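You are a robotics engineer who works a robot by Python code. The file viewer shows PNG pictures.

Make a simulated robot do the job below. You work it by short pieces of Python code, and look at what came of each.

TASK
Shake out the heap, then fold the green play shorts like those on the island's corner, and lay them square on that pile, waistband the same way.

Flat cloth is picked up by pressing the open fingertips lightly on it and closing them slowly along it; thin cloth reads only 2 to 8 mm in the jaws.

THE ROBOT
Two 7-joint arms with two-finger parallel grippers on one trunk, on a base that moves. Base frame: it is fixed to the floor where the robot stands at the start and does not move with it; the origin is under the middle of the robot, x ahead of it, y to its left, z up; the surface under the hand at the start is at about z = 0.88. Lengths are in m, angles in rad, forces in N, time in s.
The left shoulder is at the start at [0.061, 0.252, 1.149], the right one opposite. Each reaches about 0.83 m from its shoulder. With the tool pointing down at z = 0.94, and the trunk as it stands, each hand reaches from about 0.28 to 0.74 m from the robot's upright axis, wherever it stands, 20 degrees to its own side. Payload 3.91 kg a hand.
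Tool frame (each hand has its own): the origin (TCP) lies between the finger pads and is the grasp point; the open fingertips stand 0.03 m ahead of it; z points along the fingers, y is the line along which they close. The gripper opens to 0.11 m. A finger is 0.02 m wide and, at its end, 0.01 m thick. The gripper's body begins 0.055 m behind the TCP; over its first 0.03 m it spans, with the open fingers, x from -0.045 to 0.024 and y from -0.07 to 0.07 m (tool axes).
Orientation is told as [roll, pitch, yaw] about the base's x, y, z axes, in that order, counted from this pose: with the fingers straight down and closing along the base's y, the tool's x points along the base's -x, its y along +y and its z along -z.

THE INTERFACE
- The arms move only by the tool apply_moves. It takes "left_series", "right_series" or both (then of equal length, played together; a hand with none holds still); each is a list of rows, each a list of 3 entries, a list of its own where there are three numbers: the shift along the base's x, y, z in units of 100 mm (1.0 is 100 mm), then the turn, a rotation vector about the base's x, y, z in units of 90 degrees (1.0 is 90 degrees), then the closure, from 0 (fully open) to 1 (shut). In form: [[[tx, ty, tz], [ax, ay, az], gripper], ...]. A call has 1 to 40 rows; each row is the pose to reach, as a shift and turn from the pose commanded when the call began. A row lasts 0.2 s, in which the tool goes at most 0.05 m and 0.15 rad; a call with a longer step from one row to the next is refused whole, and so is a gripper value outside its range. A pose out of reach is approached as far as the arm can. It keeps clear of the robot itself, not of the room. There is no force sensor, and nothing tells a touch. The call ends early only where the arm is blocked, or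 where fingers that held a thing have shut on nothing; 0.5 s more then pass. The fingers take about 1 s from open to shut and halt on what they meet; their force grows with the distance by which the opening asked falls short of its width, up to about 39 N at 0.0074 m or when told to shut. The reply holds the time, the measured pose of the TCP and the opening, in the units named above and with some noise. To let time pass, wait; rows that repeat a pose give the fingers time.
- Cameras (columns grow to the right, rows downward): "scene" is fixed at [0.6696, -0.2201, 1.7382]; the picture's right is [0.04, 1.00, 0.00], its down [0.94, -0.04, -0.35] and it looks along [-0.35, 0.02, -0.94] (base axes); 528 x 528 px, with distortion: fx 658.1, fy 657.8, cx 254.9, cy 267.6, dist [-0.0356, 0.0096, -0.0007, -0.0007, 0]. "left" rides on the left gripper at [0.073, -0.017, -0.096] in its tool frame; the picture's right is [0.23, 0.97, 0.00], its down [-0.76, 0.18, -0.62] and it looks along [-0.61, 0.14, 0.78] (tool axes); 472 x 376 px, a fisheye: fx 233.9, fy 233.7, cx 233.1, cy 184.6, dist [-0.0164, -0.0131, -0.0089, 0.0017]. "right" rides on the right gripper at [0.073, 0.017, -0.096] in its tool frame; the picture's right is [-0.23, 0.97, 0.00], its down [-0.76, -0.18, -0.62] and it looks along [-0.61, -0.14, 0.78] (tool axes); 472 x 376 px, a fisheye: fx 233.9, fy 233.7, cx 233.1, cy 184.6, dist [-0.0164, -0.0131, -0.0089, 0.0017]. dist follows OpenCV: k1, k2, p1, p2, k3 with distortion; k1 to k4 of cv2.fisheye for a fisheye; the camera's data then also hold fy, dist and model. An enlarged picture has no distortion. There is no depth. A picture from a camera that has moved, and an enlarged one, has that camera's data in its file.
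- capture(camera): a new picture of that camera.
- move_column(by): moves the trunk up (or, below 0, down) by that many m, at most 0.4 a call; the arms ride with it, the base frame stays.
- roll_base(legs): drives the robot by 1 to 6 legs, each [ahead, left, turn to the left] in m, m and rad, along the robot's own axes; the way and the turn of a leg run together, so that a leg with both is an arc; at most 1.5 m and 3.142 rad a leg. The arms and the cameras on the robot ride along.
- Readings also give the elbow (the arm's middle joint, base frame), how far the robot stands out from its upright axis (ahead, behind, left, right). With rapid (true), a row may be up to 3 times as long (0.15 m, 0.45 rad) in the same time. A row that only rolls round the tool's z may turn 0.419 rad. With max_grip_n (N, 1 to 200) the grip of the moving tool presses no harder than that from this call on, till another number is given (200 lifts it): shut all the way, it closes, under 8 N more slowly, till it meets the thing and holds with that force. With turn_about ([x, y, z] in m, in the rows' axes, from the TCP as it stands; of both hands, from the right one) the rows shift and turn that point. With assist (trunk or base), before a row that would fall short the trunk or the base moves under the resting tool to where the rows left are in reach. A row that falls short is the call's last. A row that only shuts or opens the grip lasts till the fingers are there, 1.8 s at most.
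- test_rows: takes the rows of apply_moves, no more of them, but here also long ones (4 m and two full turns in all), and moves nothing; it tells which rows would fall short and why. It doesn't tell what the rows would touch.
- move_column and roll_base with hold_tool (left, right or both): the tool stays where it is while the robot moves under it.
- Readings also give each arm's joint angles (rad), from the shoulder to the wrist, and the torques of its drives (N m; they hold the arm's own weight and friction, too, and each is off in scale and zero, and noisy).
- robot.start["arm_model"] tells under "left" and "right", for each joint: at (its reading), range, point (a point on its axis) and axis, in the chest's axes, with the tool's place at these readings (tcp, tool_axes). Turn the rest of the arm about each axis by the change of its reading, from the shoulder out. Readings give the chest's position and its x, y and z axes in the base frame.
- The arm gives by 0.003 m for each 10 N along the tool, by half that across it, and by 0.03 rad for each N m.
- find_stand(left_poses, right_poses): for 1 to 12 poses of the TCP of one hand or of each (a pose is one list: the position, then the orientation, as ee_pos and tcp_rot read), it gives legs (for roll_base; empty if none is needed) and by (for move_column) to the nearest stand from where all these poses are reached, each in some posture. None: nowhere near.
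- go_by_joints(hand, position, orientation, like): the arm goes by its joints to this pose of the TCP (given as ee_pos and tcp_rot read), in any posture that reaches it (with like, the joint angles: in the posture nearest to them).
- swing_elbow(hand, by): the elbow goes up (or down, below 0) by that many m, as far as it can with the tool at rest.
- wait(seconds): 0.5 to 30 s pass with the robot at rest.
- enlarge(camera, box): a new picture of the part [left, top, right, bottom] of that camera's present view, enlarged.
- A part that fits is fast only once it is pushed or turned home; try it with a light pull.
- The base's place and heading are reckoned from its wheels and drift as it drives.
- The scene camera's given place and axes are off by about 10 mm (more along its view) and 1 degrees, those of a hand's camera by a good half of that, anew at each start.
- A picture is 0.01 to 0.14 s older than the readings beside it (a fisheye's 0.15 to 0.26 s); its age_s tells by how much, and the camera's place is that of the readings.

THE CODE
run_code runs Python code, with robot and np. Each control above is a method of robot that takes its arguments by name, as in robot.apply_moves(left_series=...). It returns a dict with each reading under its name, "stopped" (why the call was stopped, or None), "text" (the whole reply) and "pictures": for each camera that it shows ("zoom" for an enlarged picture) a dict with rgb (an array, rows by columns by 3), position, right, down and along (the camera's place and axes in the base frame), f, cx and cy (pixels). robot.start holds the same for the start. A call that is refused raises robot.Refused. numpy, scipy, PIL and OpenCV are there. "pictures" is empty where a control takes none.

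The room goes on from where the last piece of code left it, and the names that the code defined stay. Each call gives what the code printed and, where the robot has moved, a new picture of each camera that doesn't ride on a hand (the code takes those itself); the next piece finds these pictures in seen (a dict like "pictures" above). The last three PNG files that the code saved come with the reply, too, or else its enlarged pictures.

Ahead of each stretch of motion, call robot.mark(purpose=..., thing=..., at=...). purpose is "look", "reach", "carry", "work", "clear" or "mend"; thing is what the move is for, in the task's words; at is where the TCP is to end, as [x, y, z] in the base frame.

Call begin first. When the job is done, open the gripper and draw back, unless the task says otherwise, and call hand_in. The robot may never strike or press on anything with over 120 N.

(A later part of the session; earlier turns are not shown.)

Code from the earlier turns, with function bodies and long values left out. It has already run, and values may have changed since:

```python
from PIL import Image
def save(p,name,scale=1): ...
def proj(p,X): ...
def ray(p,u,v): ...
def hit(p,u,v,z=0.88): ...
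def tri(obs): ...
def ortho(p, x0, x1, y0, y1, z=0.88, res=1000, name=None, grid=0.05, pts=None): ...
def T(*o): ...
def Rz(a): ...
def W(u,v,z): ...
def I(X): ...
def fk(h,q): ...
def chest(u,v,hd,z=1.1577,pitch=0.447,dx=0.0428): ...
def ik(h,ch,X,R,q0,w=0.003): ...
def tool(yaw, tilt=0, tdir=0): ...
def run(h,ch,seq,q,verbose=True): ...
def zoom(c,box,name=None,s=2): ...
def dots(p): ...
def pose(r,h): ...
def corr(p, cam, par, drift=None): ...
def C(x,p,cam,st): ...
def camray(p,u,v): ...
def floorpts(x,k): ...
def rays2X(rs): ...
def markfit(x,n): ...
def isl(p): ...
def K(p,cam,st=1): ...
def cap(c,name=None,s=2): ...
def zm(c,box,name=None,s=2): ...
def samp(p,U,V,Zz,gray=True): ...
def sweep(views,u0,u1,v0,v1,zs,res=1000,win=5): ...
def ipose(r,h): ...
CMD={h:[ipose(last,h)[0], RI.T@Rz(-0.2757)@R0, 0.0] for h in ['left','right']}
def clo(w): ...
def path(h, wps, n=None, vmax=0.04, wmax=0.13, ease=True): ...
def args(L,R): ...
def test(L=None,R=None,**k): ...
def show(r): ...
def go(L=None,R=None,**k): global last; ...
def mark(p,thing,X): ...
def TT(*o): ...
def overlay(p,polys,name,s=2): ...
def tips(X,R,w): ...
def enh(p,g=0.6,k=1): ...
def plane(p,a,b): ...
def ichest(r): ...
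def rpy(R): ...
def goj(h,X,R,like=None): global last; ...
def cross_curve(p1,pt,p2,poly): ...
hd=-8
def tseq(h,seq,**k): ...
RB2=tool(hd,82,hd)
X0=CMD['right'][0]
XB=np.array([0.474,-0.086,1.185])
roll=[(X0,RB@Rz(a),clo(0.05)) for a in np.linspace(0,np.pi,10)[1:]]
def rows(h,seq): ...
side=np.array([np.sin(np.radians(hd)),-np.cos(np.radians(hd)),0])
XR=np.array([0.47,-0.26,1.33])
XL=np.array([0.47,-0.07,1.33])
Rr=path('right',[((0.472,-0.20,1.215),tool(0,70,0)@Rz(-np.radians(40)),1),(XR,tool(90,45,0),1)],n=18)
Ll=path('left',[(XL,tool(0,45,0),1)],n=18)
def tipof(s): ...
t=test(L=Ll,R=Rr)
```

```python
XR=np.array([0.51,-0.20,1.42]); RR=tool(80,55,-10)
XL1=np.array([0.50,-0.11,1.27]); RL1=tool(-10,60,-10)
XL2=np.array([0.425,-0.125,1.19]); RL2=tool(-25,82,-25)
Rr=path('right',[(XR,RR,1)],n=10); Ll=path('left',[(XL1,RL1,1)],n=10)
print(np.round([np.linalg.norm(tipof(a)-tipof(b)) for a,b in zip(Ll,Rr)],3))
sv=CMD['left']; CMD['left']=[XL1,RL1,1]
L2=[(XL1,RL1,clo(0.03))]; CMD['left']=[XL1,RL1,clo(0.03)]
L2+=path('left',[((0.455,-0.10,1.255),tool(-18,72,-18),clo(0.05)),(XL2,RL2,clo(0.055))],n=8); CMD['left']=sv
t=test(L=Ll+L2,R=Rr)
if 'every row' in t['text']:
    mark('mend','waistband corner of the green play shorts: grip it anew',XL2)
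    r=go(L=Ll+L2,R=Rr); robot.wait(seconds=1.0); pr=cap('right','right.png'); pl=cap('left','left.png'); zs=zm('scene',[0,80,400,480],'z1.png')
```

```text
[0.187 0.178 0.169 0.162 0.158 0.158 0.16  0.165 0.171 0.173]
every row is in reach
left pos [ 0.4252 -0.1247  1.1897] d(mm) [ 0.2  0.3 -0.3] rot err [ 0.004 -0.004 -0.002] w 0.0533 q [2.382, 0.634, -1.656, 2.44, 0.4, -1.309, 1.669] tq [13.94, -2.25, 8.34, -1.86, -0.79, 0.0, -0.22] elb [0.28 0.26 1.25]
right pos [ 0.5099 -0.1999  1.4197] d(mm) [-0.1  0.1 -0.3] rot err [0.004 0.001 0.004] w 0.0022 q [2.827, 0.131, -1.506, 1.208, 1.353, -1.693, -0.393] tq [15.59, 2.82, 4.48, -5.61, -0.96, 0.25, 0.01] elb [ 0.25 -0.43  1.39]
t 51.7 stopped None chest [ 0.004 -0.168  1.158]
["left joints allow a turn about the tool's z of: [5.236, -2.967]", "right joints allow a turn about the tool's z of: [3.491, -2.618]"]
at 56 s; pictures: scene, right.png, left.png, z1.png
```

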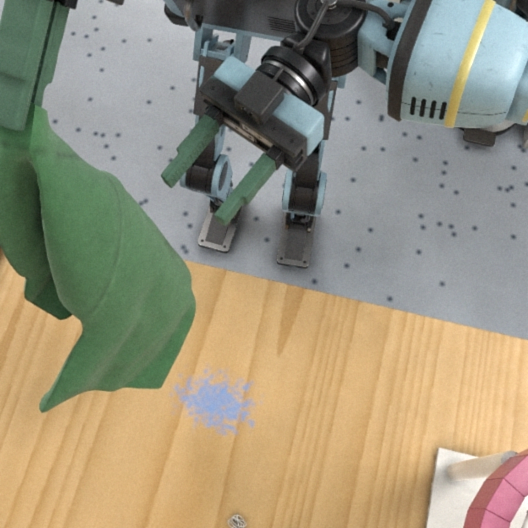

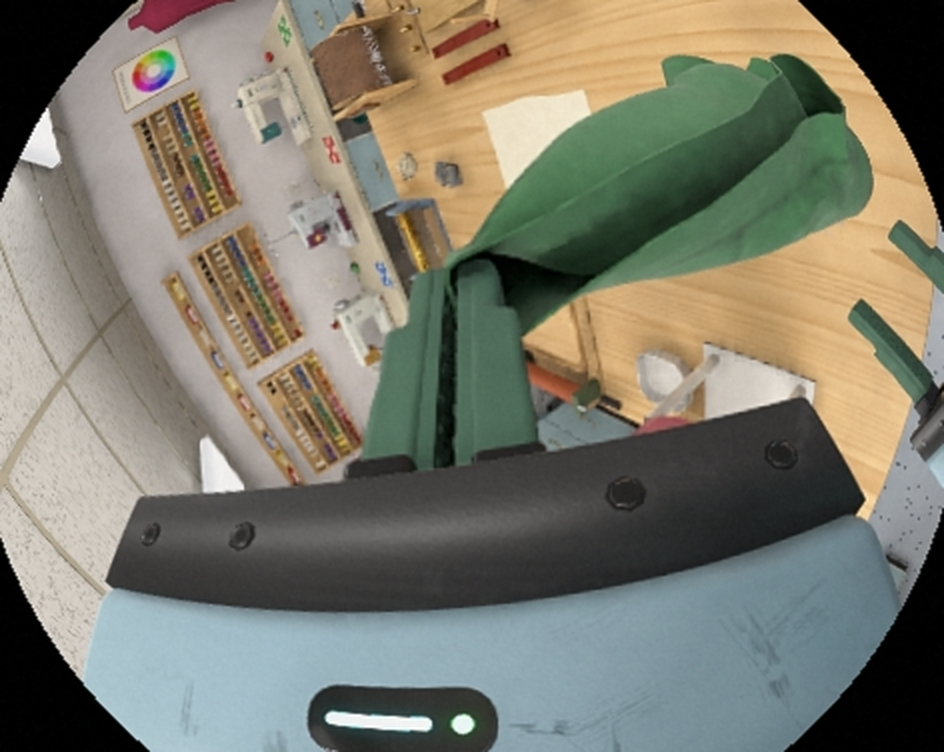

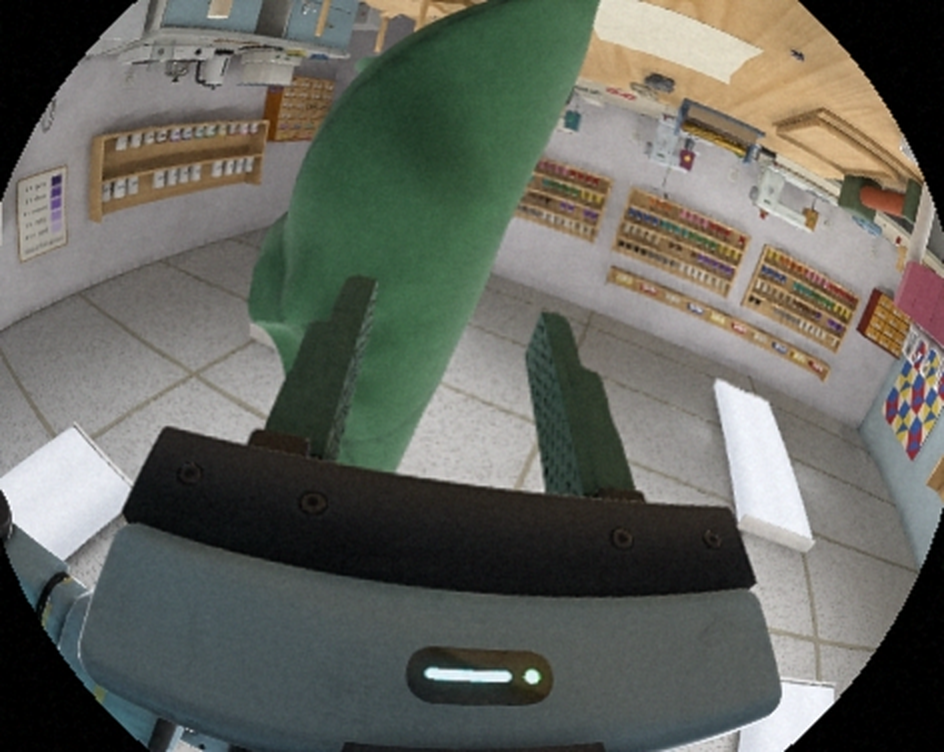

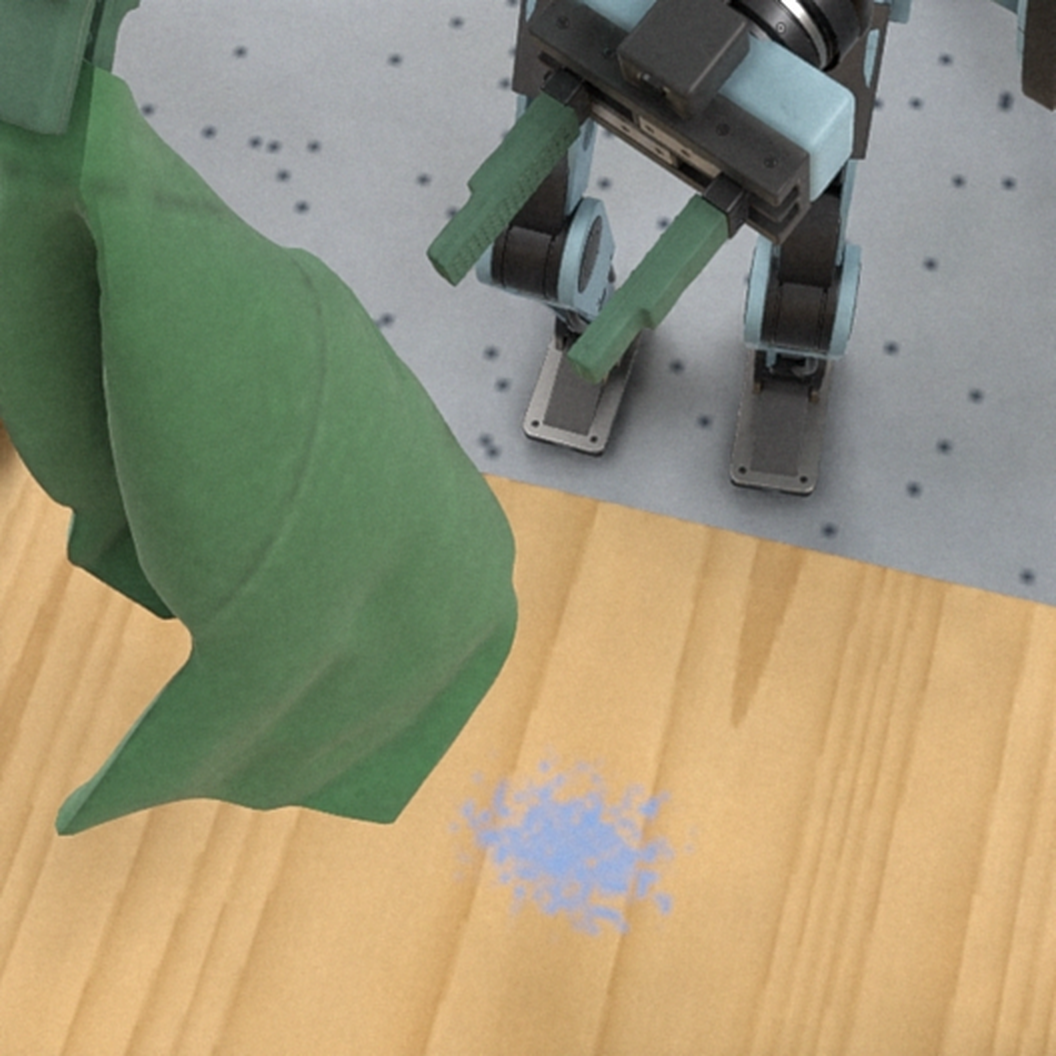

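```python
zr=zm('right',[300,10,450,160],'z1.png'); zl=zm('left',[100,20,300,240],'z2.png'); zs=zm('scene',[0,100,230,430],'z3.png')
```

```text
at 57 s; pictures: z1.png, z2.png, z3.png
```

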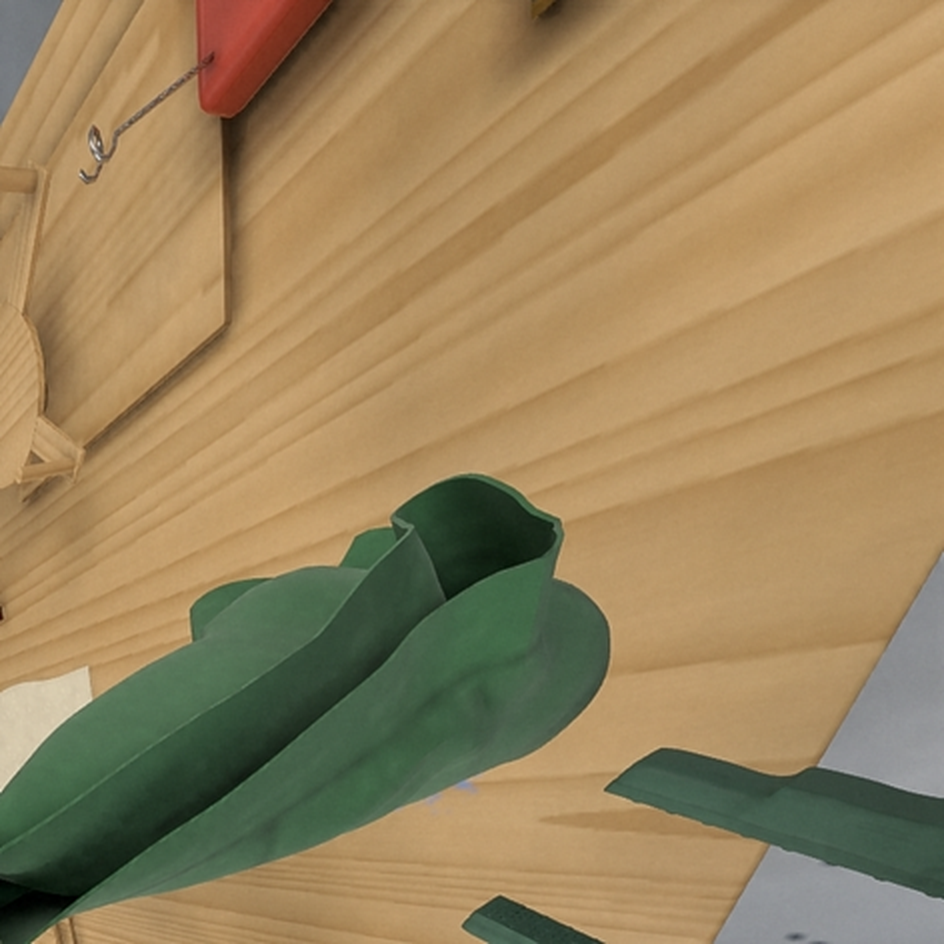

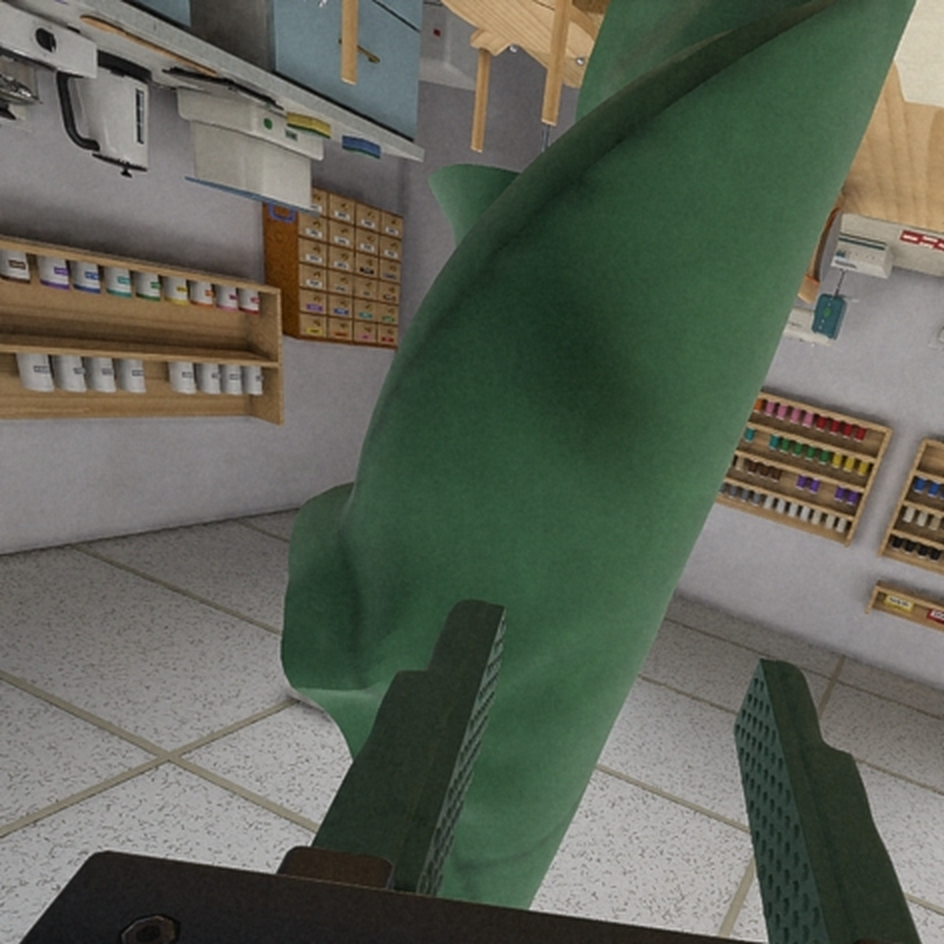

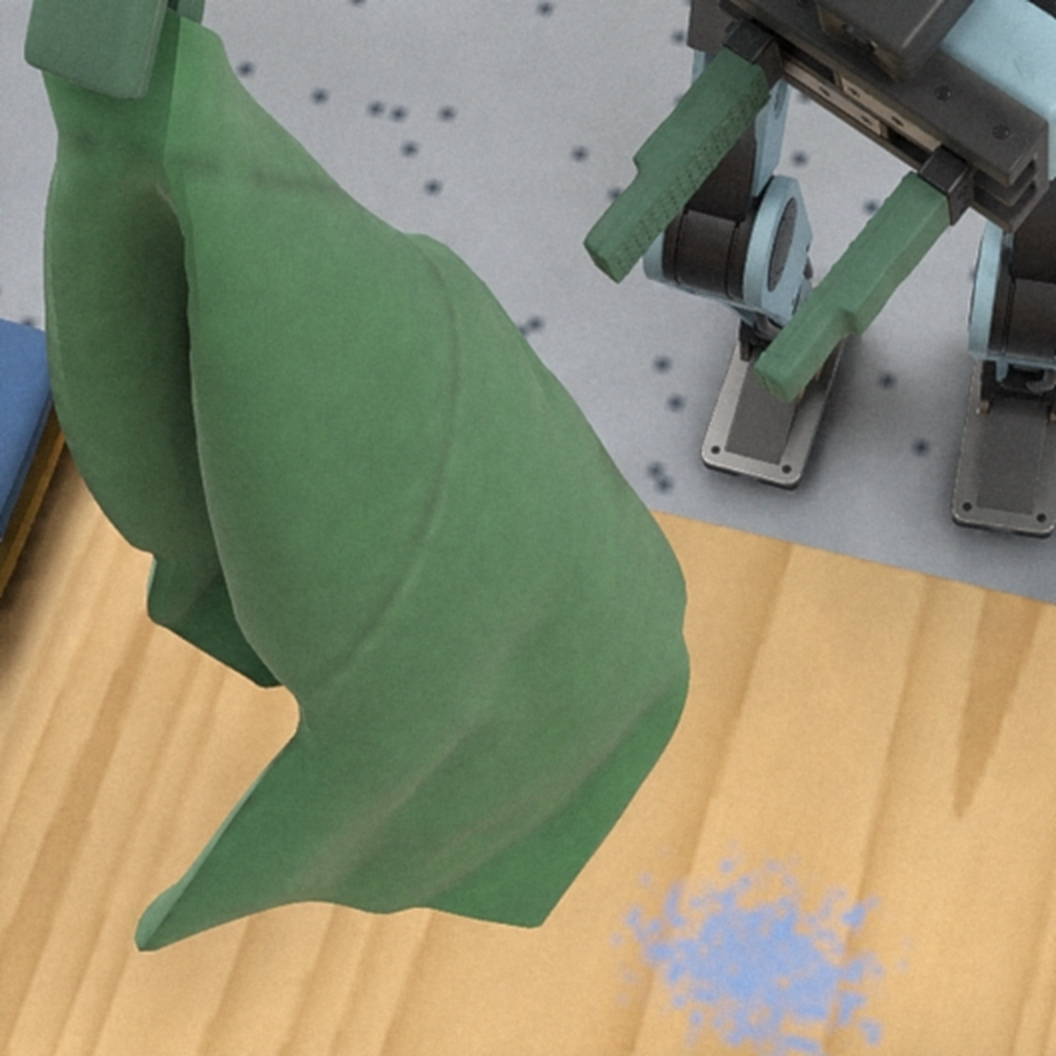

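```python
print('A',TT((zl,305,500),(zr,558,530)))
print('A seam',TT((zl,348,510),(zr,540,600)))
print('notch',TT((zl,288,688),(zr,440,600)))
print('notch seam',TT((zl,365,688),(zr,500,665)))
print('hem tip',TT((zl,432,180),(zs,142,945)))
print('hem tip',TT((zl,432,180),(zs,152,615)), TT((zr,200,610),(zs,142,945)))
print('rhem',TT((zr,400,522),(zs,152,615)),TT((zr,400,522),(zs,152,553)),TT((zr,470,475),(zs,152,615)))
zr3=zm('right',[370,15,440,85]); enh(zr3,0.6,1).resize((944,944),Image.LANCZOS).save('z1.png')
zl3=zm('left',[115,110,195,200]); enh(zl3,0.6,1).resize((944,944),Image.LANCZOS).save('z2.png')
```

```text
A (array([ 0.4737, -0.2417,  1.1845]), [array([6.6, 2. ]), array([ 7.1, -7.1])])
A seam (array([ 0.4734, -0.225 ,  1.183 ]), [array([9.5, 3.4]), array([ 9.2, -9. ])])
notch (array([ 0.4758, -0.2426,  1.2456]), [array([17. ,  4.6]), array([ 20.3, -23. ])])
notch seam (array([ 0.469 , -0.2156,  1.2303]), [array([6.5, 2.3]), array([ 6.8, -7.4])])
hem tip (array([ 0.6341, -0.295 ,  1.0835]), [array([41.2, -4.4]), array([-34.2, -41.1])])
hem tip (array([ 0.5603, -0.285 ,  1.1024]), [array([-9.4,  2.5]), array([6.7, 7.9])]) (array([ 0.653 , -0.2591,  1.0937]), [array([-1.3, -1.7]), array([ 4.9, -0.8])])
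rhem (array([ 0.5515, -0.2717,  1.1149]), [array([-11.6, -12.2]), array([25.7, -6.7])]) (array([ 0.5404, -0.2693,  1.1408]), [array([-10.5, -11.5]), array([22.6, -5.5])]) (array([ 0.5419, -0.2816,  1.0842]), [array([-15.3, -14.7]), array([30.2, -8.9])])
at 57 s; pictures: z1.png, z2.png
```

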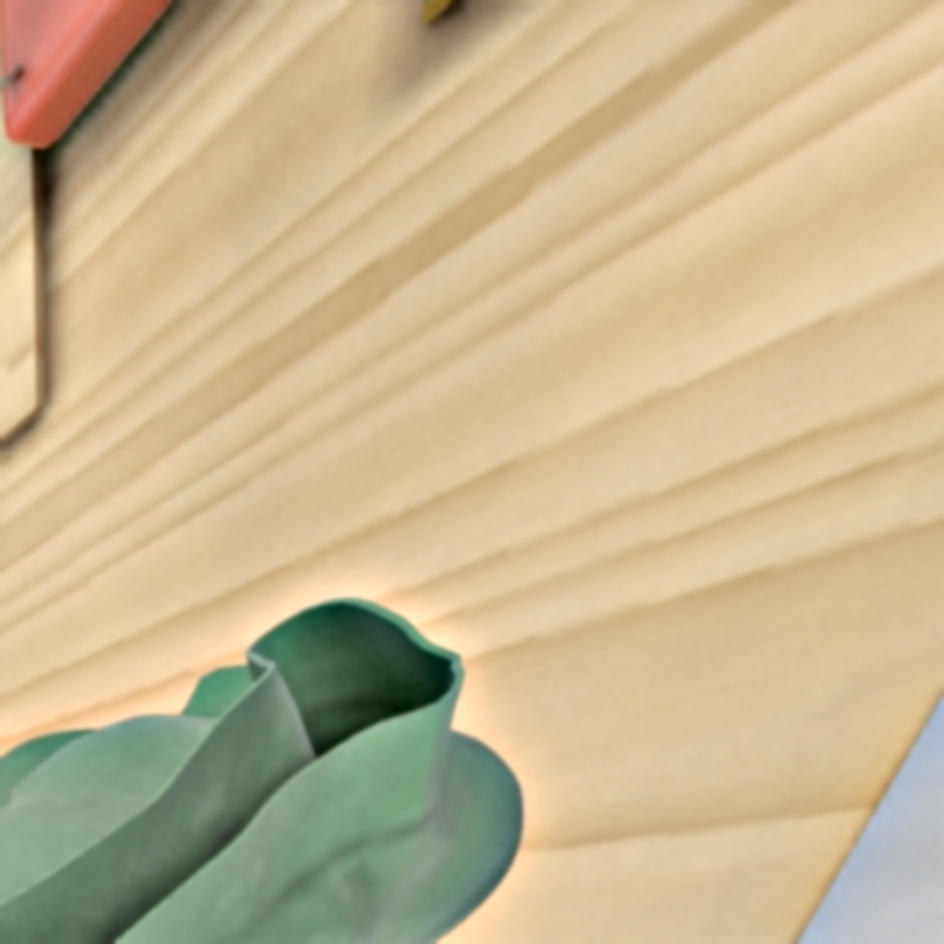

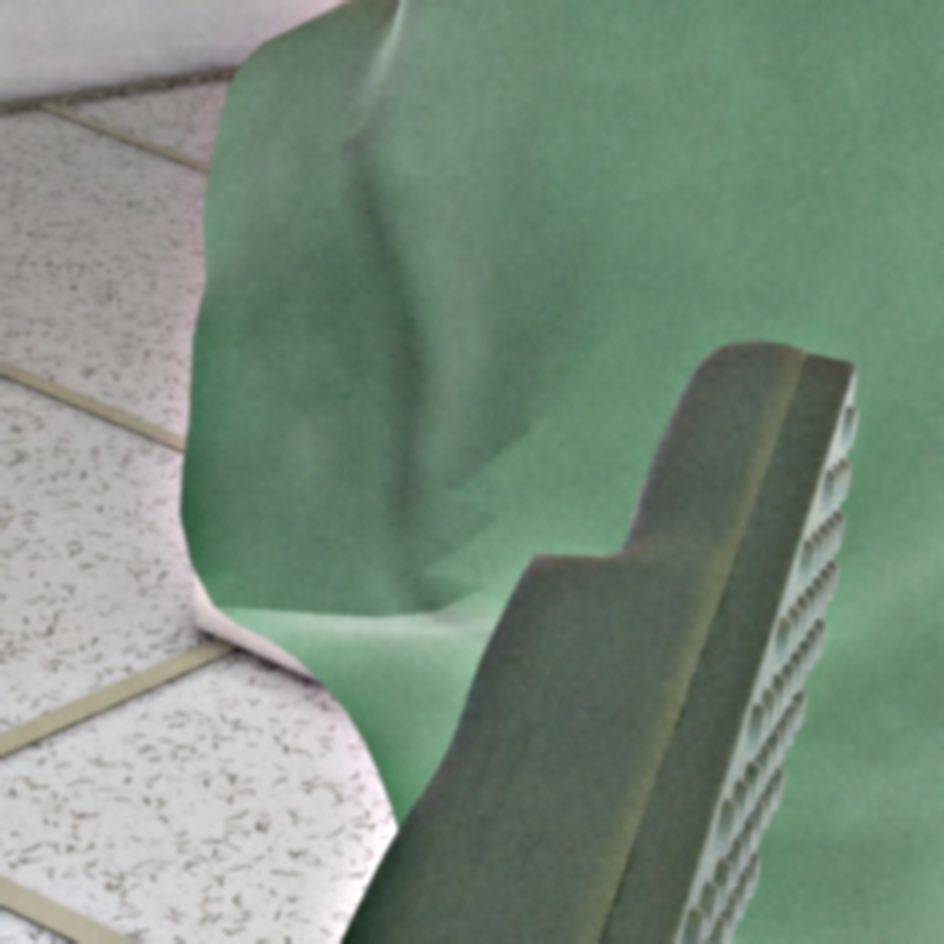

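```python
for XR,RR,XL,RL in [((0.54,-0.30,1.385),tool(5,48,-50),(0.41,-0.27,1.175),tool(0,82,0)),((0.54,-0.26,1.385),tool(0,48,-45),(0.41,-0.22,1.175),tool(0,82,0))]:
    Rr=path('right',[(XR,RR,1)],n=14); Ll=path('left',[(XL,RL,clo(0.075))],n=14)
    test(L=Ll+[(np.array(XL)+[0.08,0,-0.01],tool(12,82,12),0.3)],R=Rr)
```

```text
every row is in reach
every row is in reach
at 57 s; pictures: scene
```

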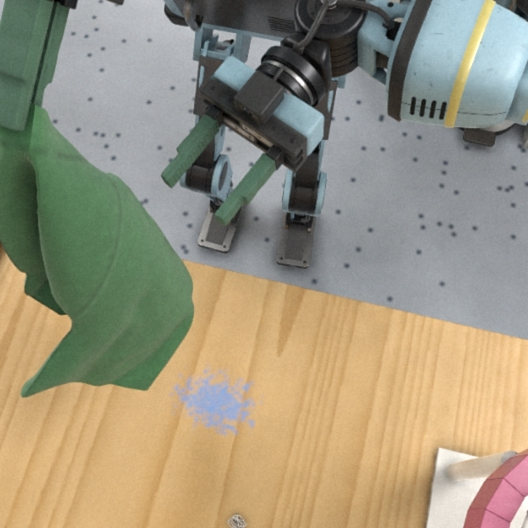

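```python
XR=np.array([0.54,-0.26,1.385]); RR=tool(0,48,-45); XL=np.array([0.405,-0.215,1.165]); RL=tool(0,82,0)
Rr=path('right',[(XR,RR,1)],n=15); Ll=path('left',[((0.41,-0.145,1.18),tool(-18,82,-18),clo(0.06)),(XL,RL,clo(0.075))],n=15)
t=test(L=Ll,R=Rr)
if 'every row' in t['text']:
    mark('mend','waistband corner of the green play shorts: grip it anew',XL)
    r=go(L=Ll,R=Rr); robot.wait(seconds=1.0); pr=cap('right','right.png'); pl=cap('left','left.png'); zl=zm('left',[130,40,330,240],'z2.png')
```

```text
every row is in reach
left pos [ 0.405  -0.2146  1.1652] d(mm) [0.  0.4 0.2] rot err [ 0.006 -0.005 -0.002] w 0.0744 q [2.464, 0.002, -1.721, 2.138, 0.62, -1.948, 2.005] tq [13.23, 2.26, 8.2, -1.67, -0.79, -0.35, -0.2] elb [0.32 0.06 1.29]
right pos [ 0.5397 -0.2596  1.3851] d(mm) [-0.3  0.4  0.1] rot err [-0.003 -0.004  0.001] w 0.0022 q [2.754, -0.03, -1.616, 0.838, 1.264, -2.0, 0.592] tq [17.28, 3.82, 3.25, -4.44, -0.92, 0.06, -0.02] elb [ 0.27 -0.38  1.37]
t 60.6 stopped None chest [ 0.004 -0.168  1.157]
["left joints allow a turn about the tool's z of: [1.571, -1.047]", "right joints allow a turn about the tool's z of: [2.269, -3.491]"]
at 65 s; pictures: scene, right.png, left.png, z2.png
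```

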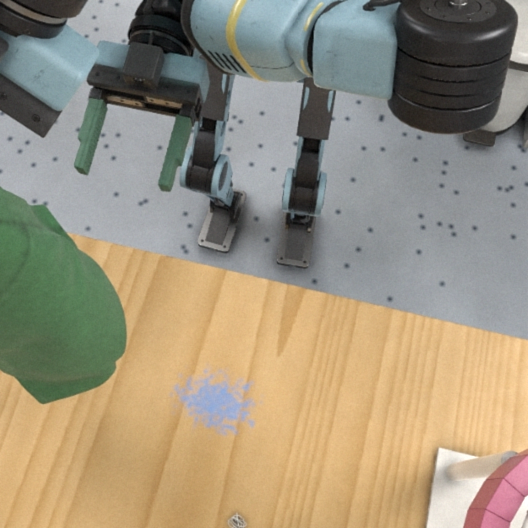

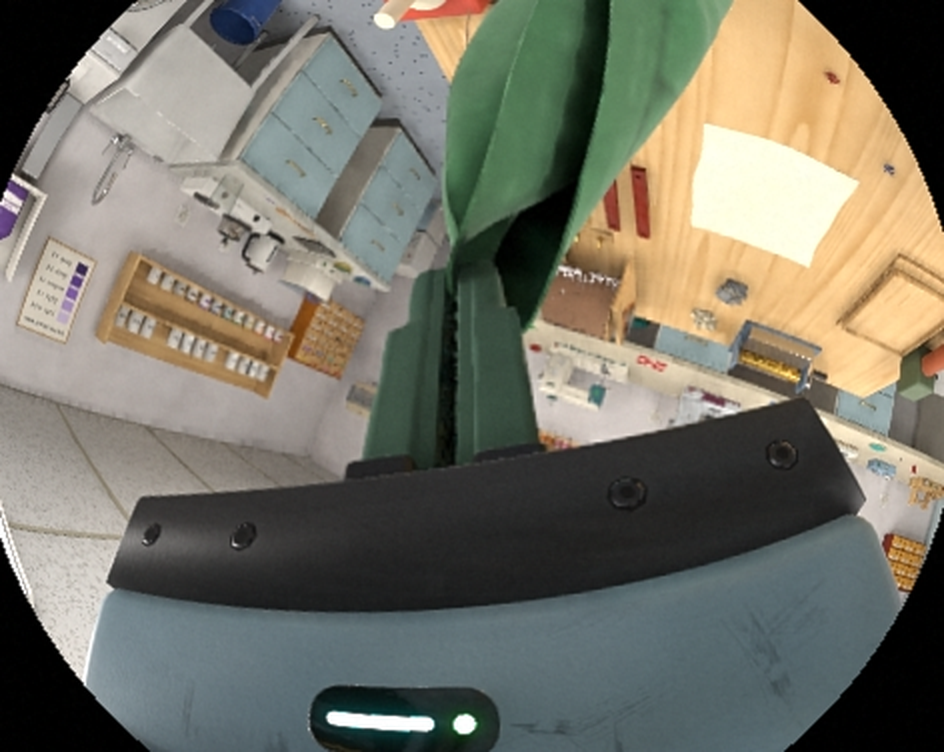

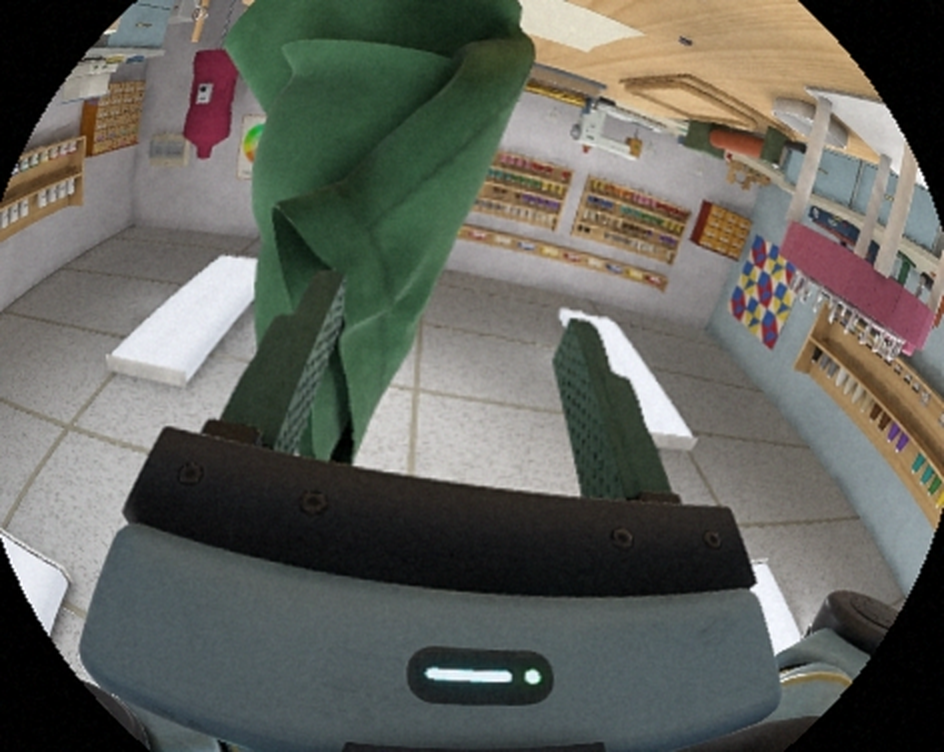

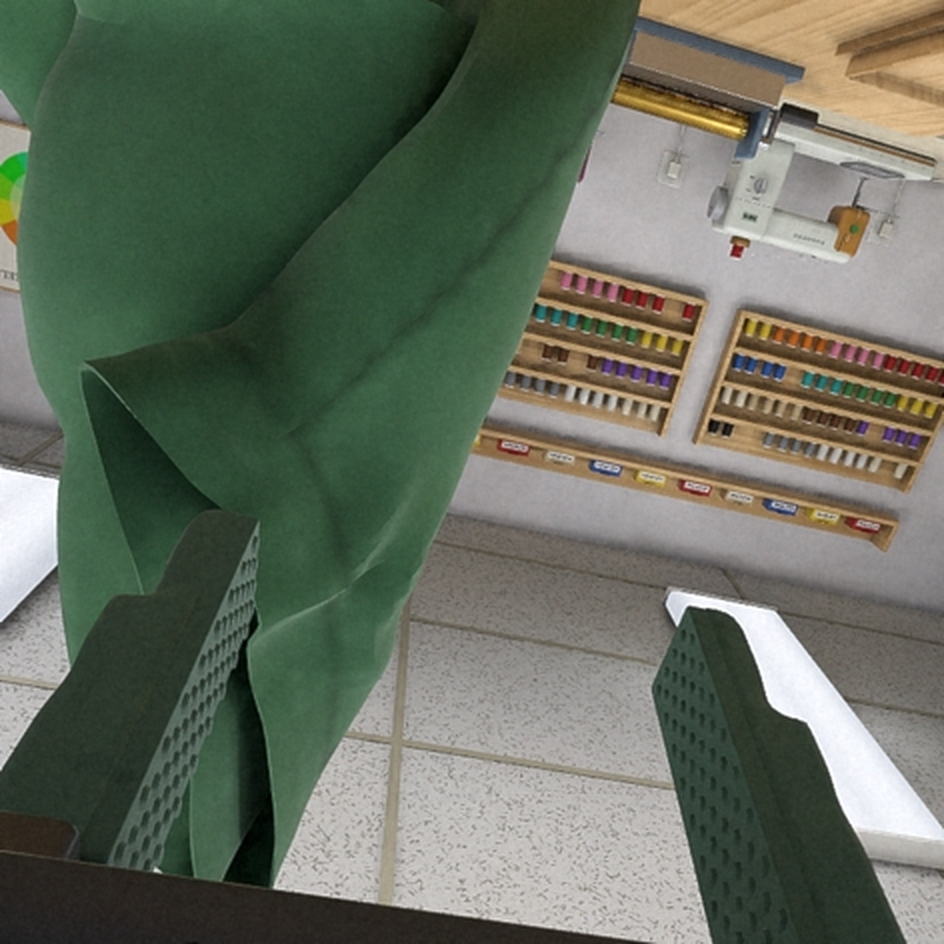

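```python
robot.wait(seconds=1.5)
zs=zm('scene',[0,160,140,300],'z1.png'); zl=zm('left',[110,60,230,200],'z2.png'); 
enh(zs,0.8,1.5).resize((1056,1056),Image.LANCZOS).save('z1.png'); enh(zl,0.6,1.5).resize((944,944),Image.LANCZOS).save('z2.png')
```

```text
at 67 s; pictures: scene, z1.png, z2.png
```

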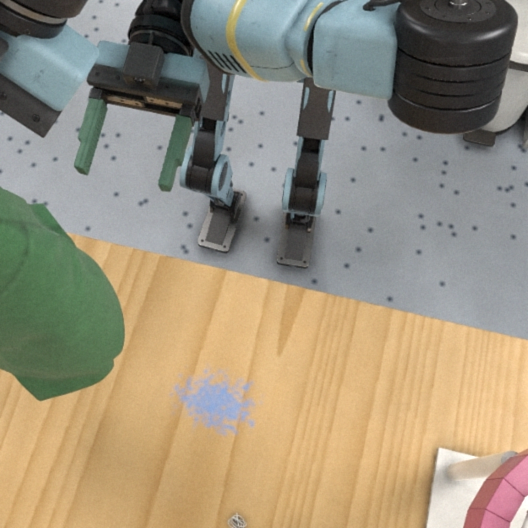

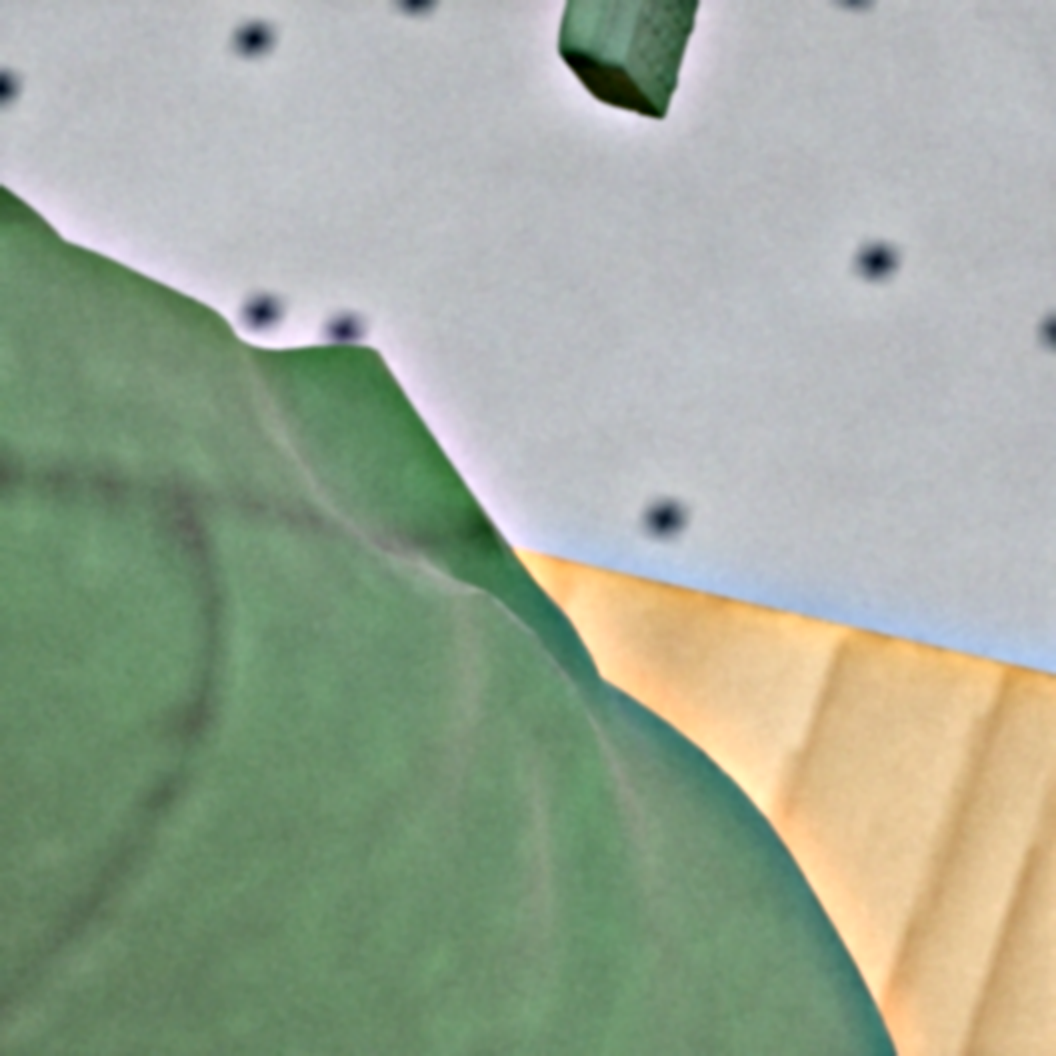

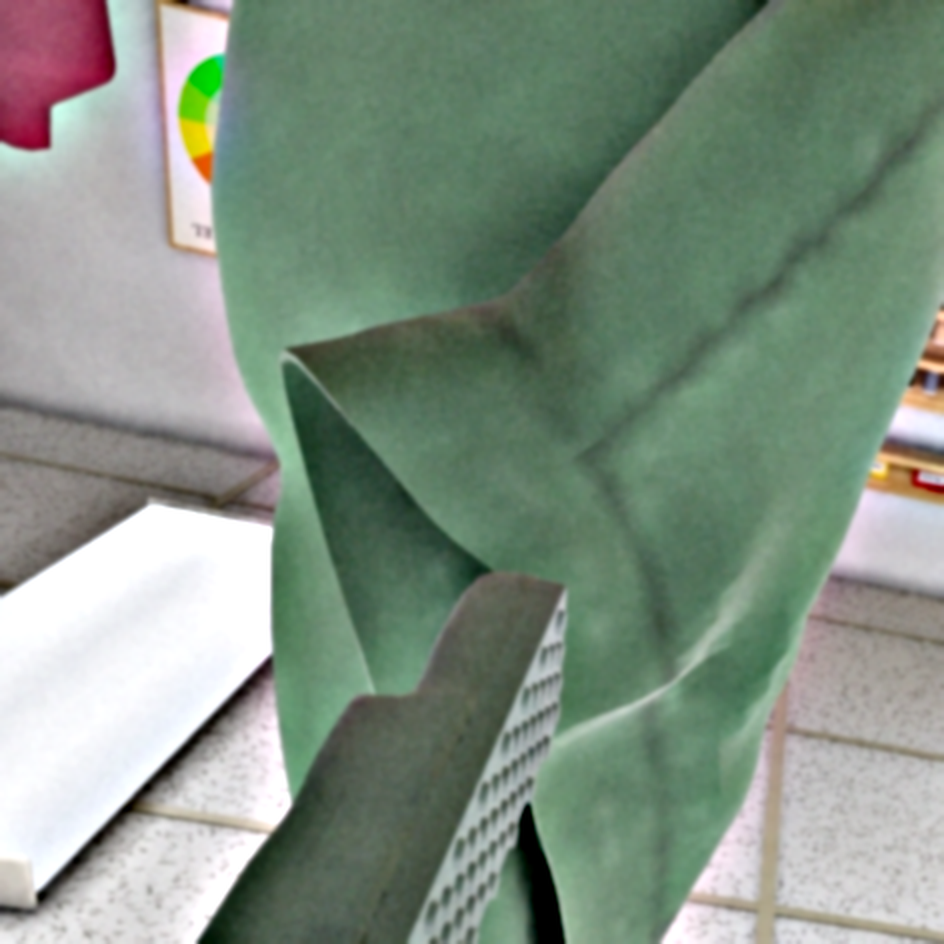

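```python
print('seam junction',TT((zl,582,455),(zs,497,530)))
print('top edge',TT((zl,435,525),(zs,378,348)))
te=[(288,352),(330,405),(380,465),(435,525),(490,570),(540,620)]
print(cross_curve(zs,(378,348),zl,te), cross_curve(zs,(320,345),zl,te+[(560,700),(555,745)]))
sm=[(505,320),(582,455),(630,530),(665,620),(668,690),(650,720),(662,850)]
print(cross_curve(zs,(495,530),zl,sm),cross_curve(zs,(430,545),zl,sm),cross_curve(zs,(320,517),zl,sm),cross_curve(zs,(180,495),zl,sm))
print('notch',TT((zl,555,745),(zs,245,340)))
print([np.round(proj(zs,CMD['left'][0]+CMD['left'][1]@np.array([a,-0.0372,0.03]))*2) for a in (-.01,.01)])
```

```text
seam junction (array([ 0.4988, -0.2575,  1.1542]), [array([13.7, -4.4]), array([-15. , -10.2])])
top edge (array([ 0.4814, -0.2755,  1.1639]), [array([11.9, -5.4]), array([-11.2, -10.5])])
(array([ 0.4904, -0.2639,  1.1816]), np.float64(2.1)) (array([ 0.4998, -0.2614,  1.203 ]), np.float64(0.2))
(array([ 0.5106, -0.2417,  1.1827]), np.float64(29.5)) (array([ 0.5159, -0.2468,  1.1875]), np.float64(0.2)) (array([ 0.5269, -0.2462,  1.221 ]), np.float64(0.4)) (array([ 0.5396, -0.2465,  1.2553]), np.float64(23.6))
notch (array([ 0.5059, -0.264 ,  1.2131]), [array([-4.1,  2.2]), array([5.4, 5.2])])
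[array([629.,  29.]), array([672.,  85.])]
at 67 s; pictures: none, as the robot has not moved
```

```python
RR=tool(-33,48,-45); XL=np.array([0.428,-0.255,1.19]); RL=tool(14,70,14)
Rr=path('right',[(XR,RR,1)],n=10); Ll=path('left',[(XL,RL,clo(0.05))],n=10)
t=test(L=Ll+[(XL+RL[:,2]*0.07,RL,0.5)],R=Rr)
if 'every row' in t['text']:
    mark('mend','waistband corner of the green play shorts: grip it anew',XL)
    r=go(L=Ll,R=Rr); robot.wait(seconds=1.5); zs=zm('scene',[0,140,160,300]); zl=zm('left',[140,40,320,220])
    enh(zs,0.8,1.5).resize((1056,1056),Image.LANCZOS).save('z1.png'); enh(zl,0.6,1.5).resize((944,944),Image.LANCZOS).save('z2.png')
```

```text
every row is in reach
left pos [ 0.4283 -0.2551  1.1903] d(mm) [ 0.3 -0.1  0.3] rot err [ 0.008  0.002 -0.003] w 0.0505 q [2.592, -0.175, -1.682, 1.724, 1.026, -1.88, 1.991] tq [13.95, 4.09, 7.67, -2.95, -0.71, -0.4, -0.16] elb [0.29 0.   1.32]
right pos [ 0.5403 -0.2601  1.3843] d(mm) [ 0.3 -0.1 -0.7] rot err [ 0.002 -0.002 -0.001] w 0.0022 q [2.742, -0.028, -1.602, 0.838, 1.251, -2.005, 1.169] tq [17.44, 3.7, 3.35, -3.97, -0.91, 0.02, 0.02] elb [ 0.27 -0.38  1.37]
t 69.5 stopped None chest [ 0.003 -0.168  1.158]
["left joints allow a turn about the tool's z of: [1.222, -1.047]", "right joints allow a turn about the tool's z of: [1.745, -4.189]"]
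at 71 s; pictures: scene, z1.png, z2.png
```

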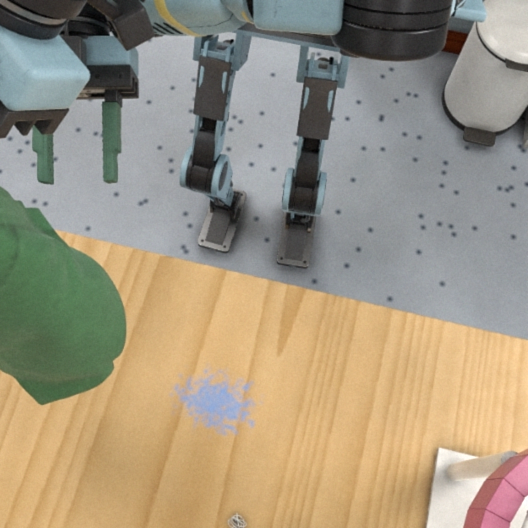

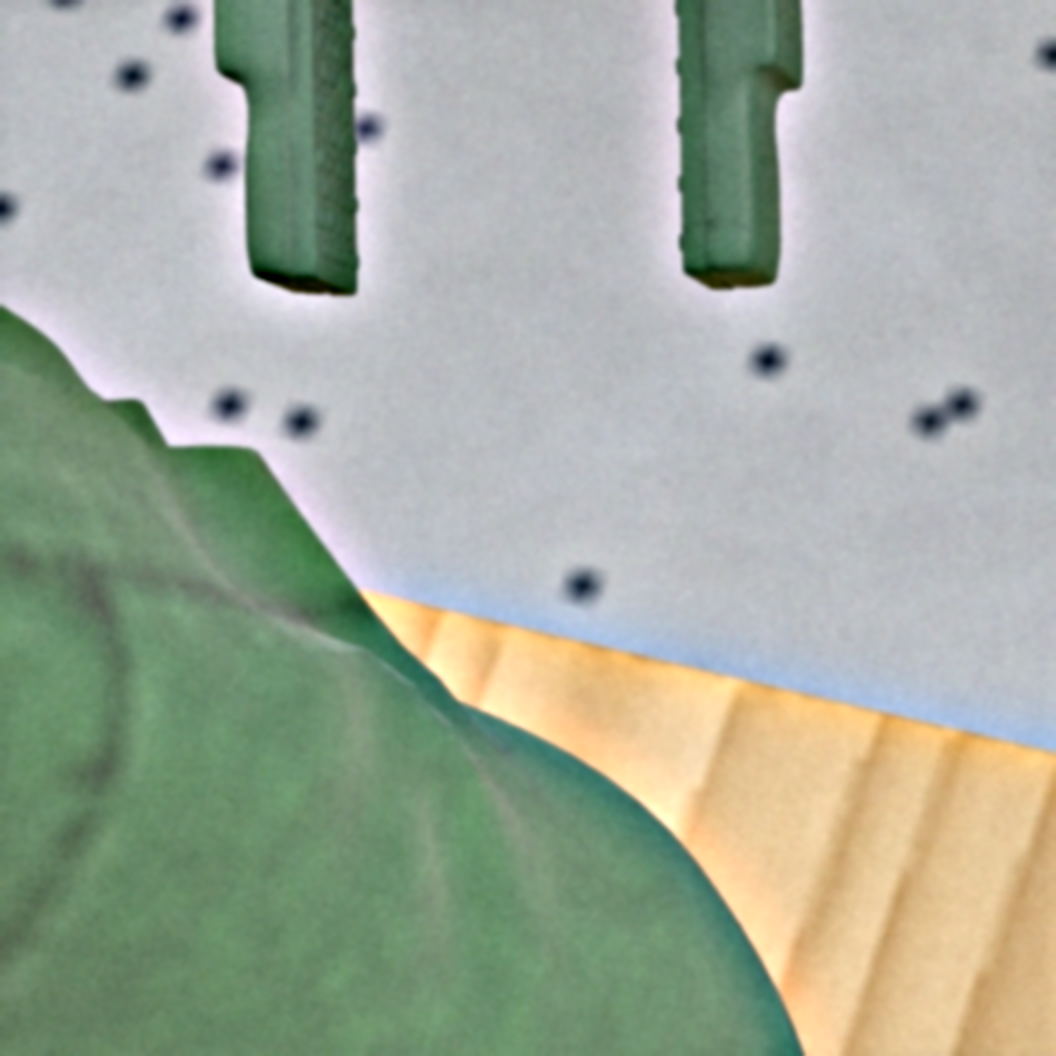

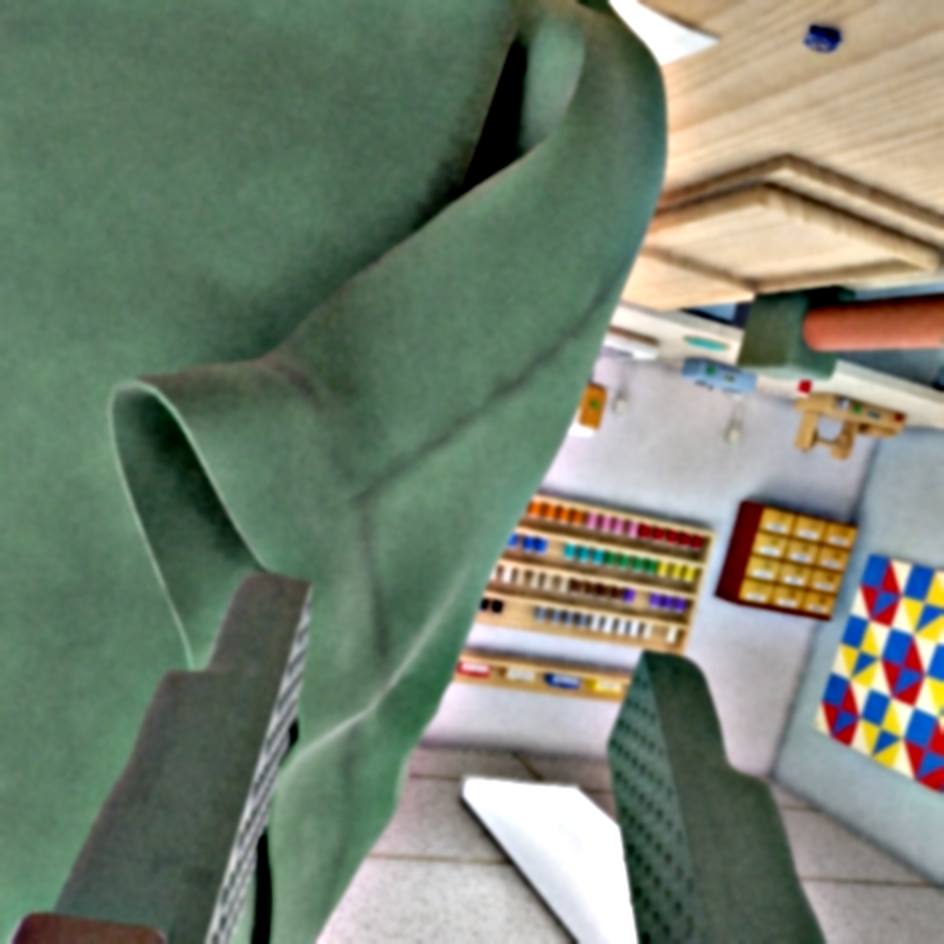

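```python
print('fingers pred',[np.round(proj(zs,CMD['left'][0]+CMD['left'][1]@np.array([a,s*0.0252,0.03]))*2) for s in (-1,1) for a in (-.01,.01)])
print('junction',TT((zl,358,497),(zs,375,608)))
te=[(135,383),(170,410),(200,470),(245,545),(275,580),(300,640)]
print('top edge',cross_curve(zs,(258,452),zl,te),cross_curve(zs,(200,446),zl,te+[(300,720)]))
sm=[(280,365),(330,430),(358,497),(372,580),(385,660),(358,730),(345,830)]
print(cross_curve(zs,(372,606),zl,sm),cross_curve(zs,(300,617),zl,sm),cross_curve(zs,(215,585),zl,sm))
print('back wall',cross_curve(zs,(138,400),zl,[(113,400),(120,470),(160,580),(190,660)]),cross_curve(zs,(138,400),zl,te))
for z in (1.14,1.15,1.16,1.17,1.18): print(z,np.round(hit(zl,240/2,538/2,z),3),np.round(hit(zs,258/2,452/2,z),3))
```

```text
fingers pred [array([323., 241.]), array([365., 260.]), array([682., 237.]), array([712., 256.])]
junction (array([ 0.5072, -0.2581,  1.1622]), [array([ 1.3, -0.2]), array([-1.9, -0.3])])
top edge (array([ 0.4931, -0.2755,  1.1765]), np.float64(0.4)) (array([ 0.4853, -0.2948,  1.1529]), np.float64(0.7))
(array([ 0.5185, -0.2442,  1.1958]), np.float64(2.0)) (array([ 0.5284, -0.2452,  1.2144]), np.float64(0.1)) (array([ 0.537 , -0.2436,  1.2451]), np.float64(6.5))
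back wall (array([ 0.4885, -0.2958,  1.1744]), np.float64(0.1)) (array([ 0.4808, -0.3055,  1.1544]), np.float64(49.3))
1.14 [ 0.251 -0.305  1.14 ] [ 0.479 -0.292  1.14 ]
1.15 [ 0.327 -0.297  1.15 ] [ 0.483 -0.287  1.15 ]
1.16 [ 0.403 -0.29   1.16 ] [ 0.487 -0.283  1.16 ]
1.17 [ 0.479 -0.282  1.17 ] [ 0.491 -0.278  1.17 ]
1.18 [ 0.554 -0.274  1.18 ] [ 0.494 -0.274  1.18 ]
at 71 s; pictures: none, as the robot has not moved
```

```python
w=0.042
def tcp_for(Ptip,R,s,w): return np.array(Ptip)-R@np.array([0,s*(w/2+0.005),0.03])
X1=tcp_for((0.472,-0.294,1.176),RL,-1,w); X2=tcp_for((0.488,-0.289,1.171),RL,-1,w)
mark('mend','waistband corner of the green play shorts: grip it anew',X2)
Ll=path('left',[(X1,RL,clo(w)),(X2,RL,clo(w))],n=5)
r=go(L=Ll); zs=zm('scene',[0,140,160,300]); zl=zm('left',[140,40,320,220])
enh(zs,0.8,1.5).resize((1056,1056),Image.LANCZOS).save('z1.png'); enh(zl,0.6,1.5).resize((944,944),Image.LANCZOS).save('z2.png')
```

```text
left pos [ 0.4287 -0.256   1.1901] d(mm) [-25.7  14.6   8.8] rot err [ 0.008  0.    -0.006] w 0.0505 q [2.592, -0.176, -1.684, 1.723, 1.023, -1.878, 1.99] tq [13.43, 3.73, 7.76, -3.4, -0.83, -0.37, -0.12] elb [0.29 0.   1.32]
right pos [ 0.5404 -0.2602  1.3843] d(mm) [ 0.4 -0.2 -0.7] rot err [ 0.002  0.    -0.001] w 0.0022 q [2.742, -0.028, -1.6, 0.838, 1.251, -2.005, 1.168] tq [17.99, 3.23, 3.12, -4.22, -0.82, 0.02, 0.0] elb [ 0.27 -0.38  1.37]
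t 71.8 stopped None chest [ 0.003 -0.168  1.158]
["left hand out of reach, approached as far as the arm can: row 1 (row 1: the arm would meet the robot's body; short by 0.004 m and 0.0 rad)", "left joints allow a turn about the tool's z of: [0.873, 0.0]"]
at 72 s; pictures: scene, z1.png, z2.png
```

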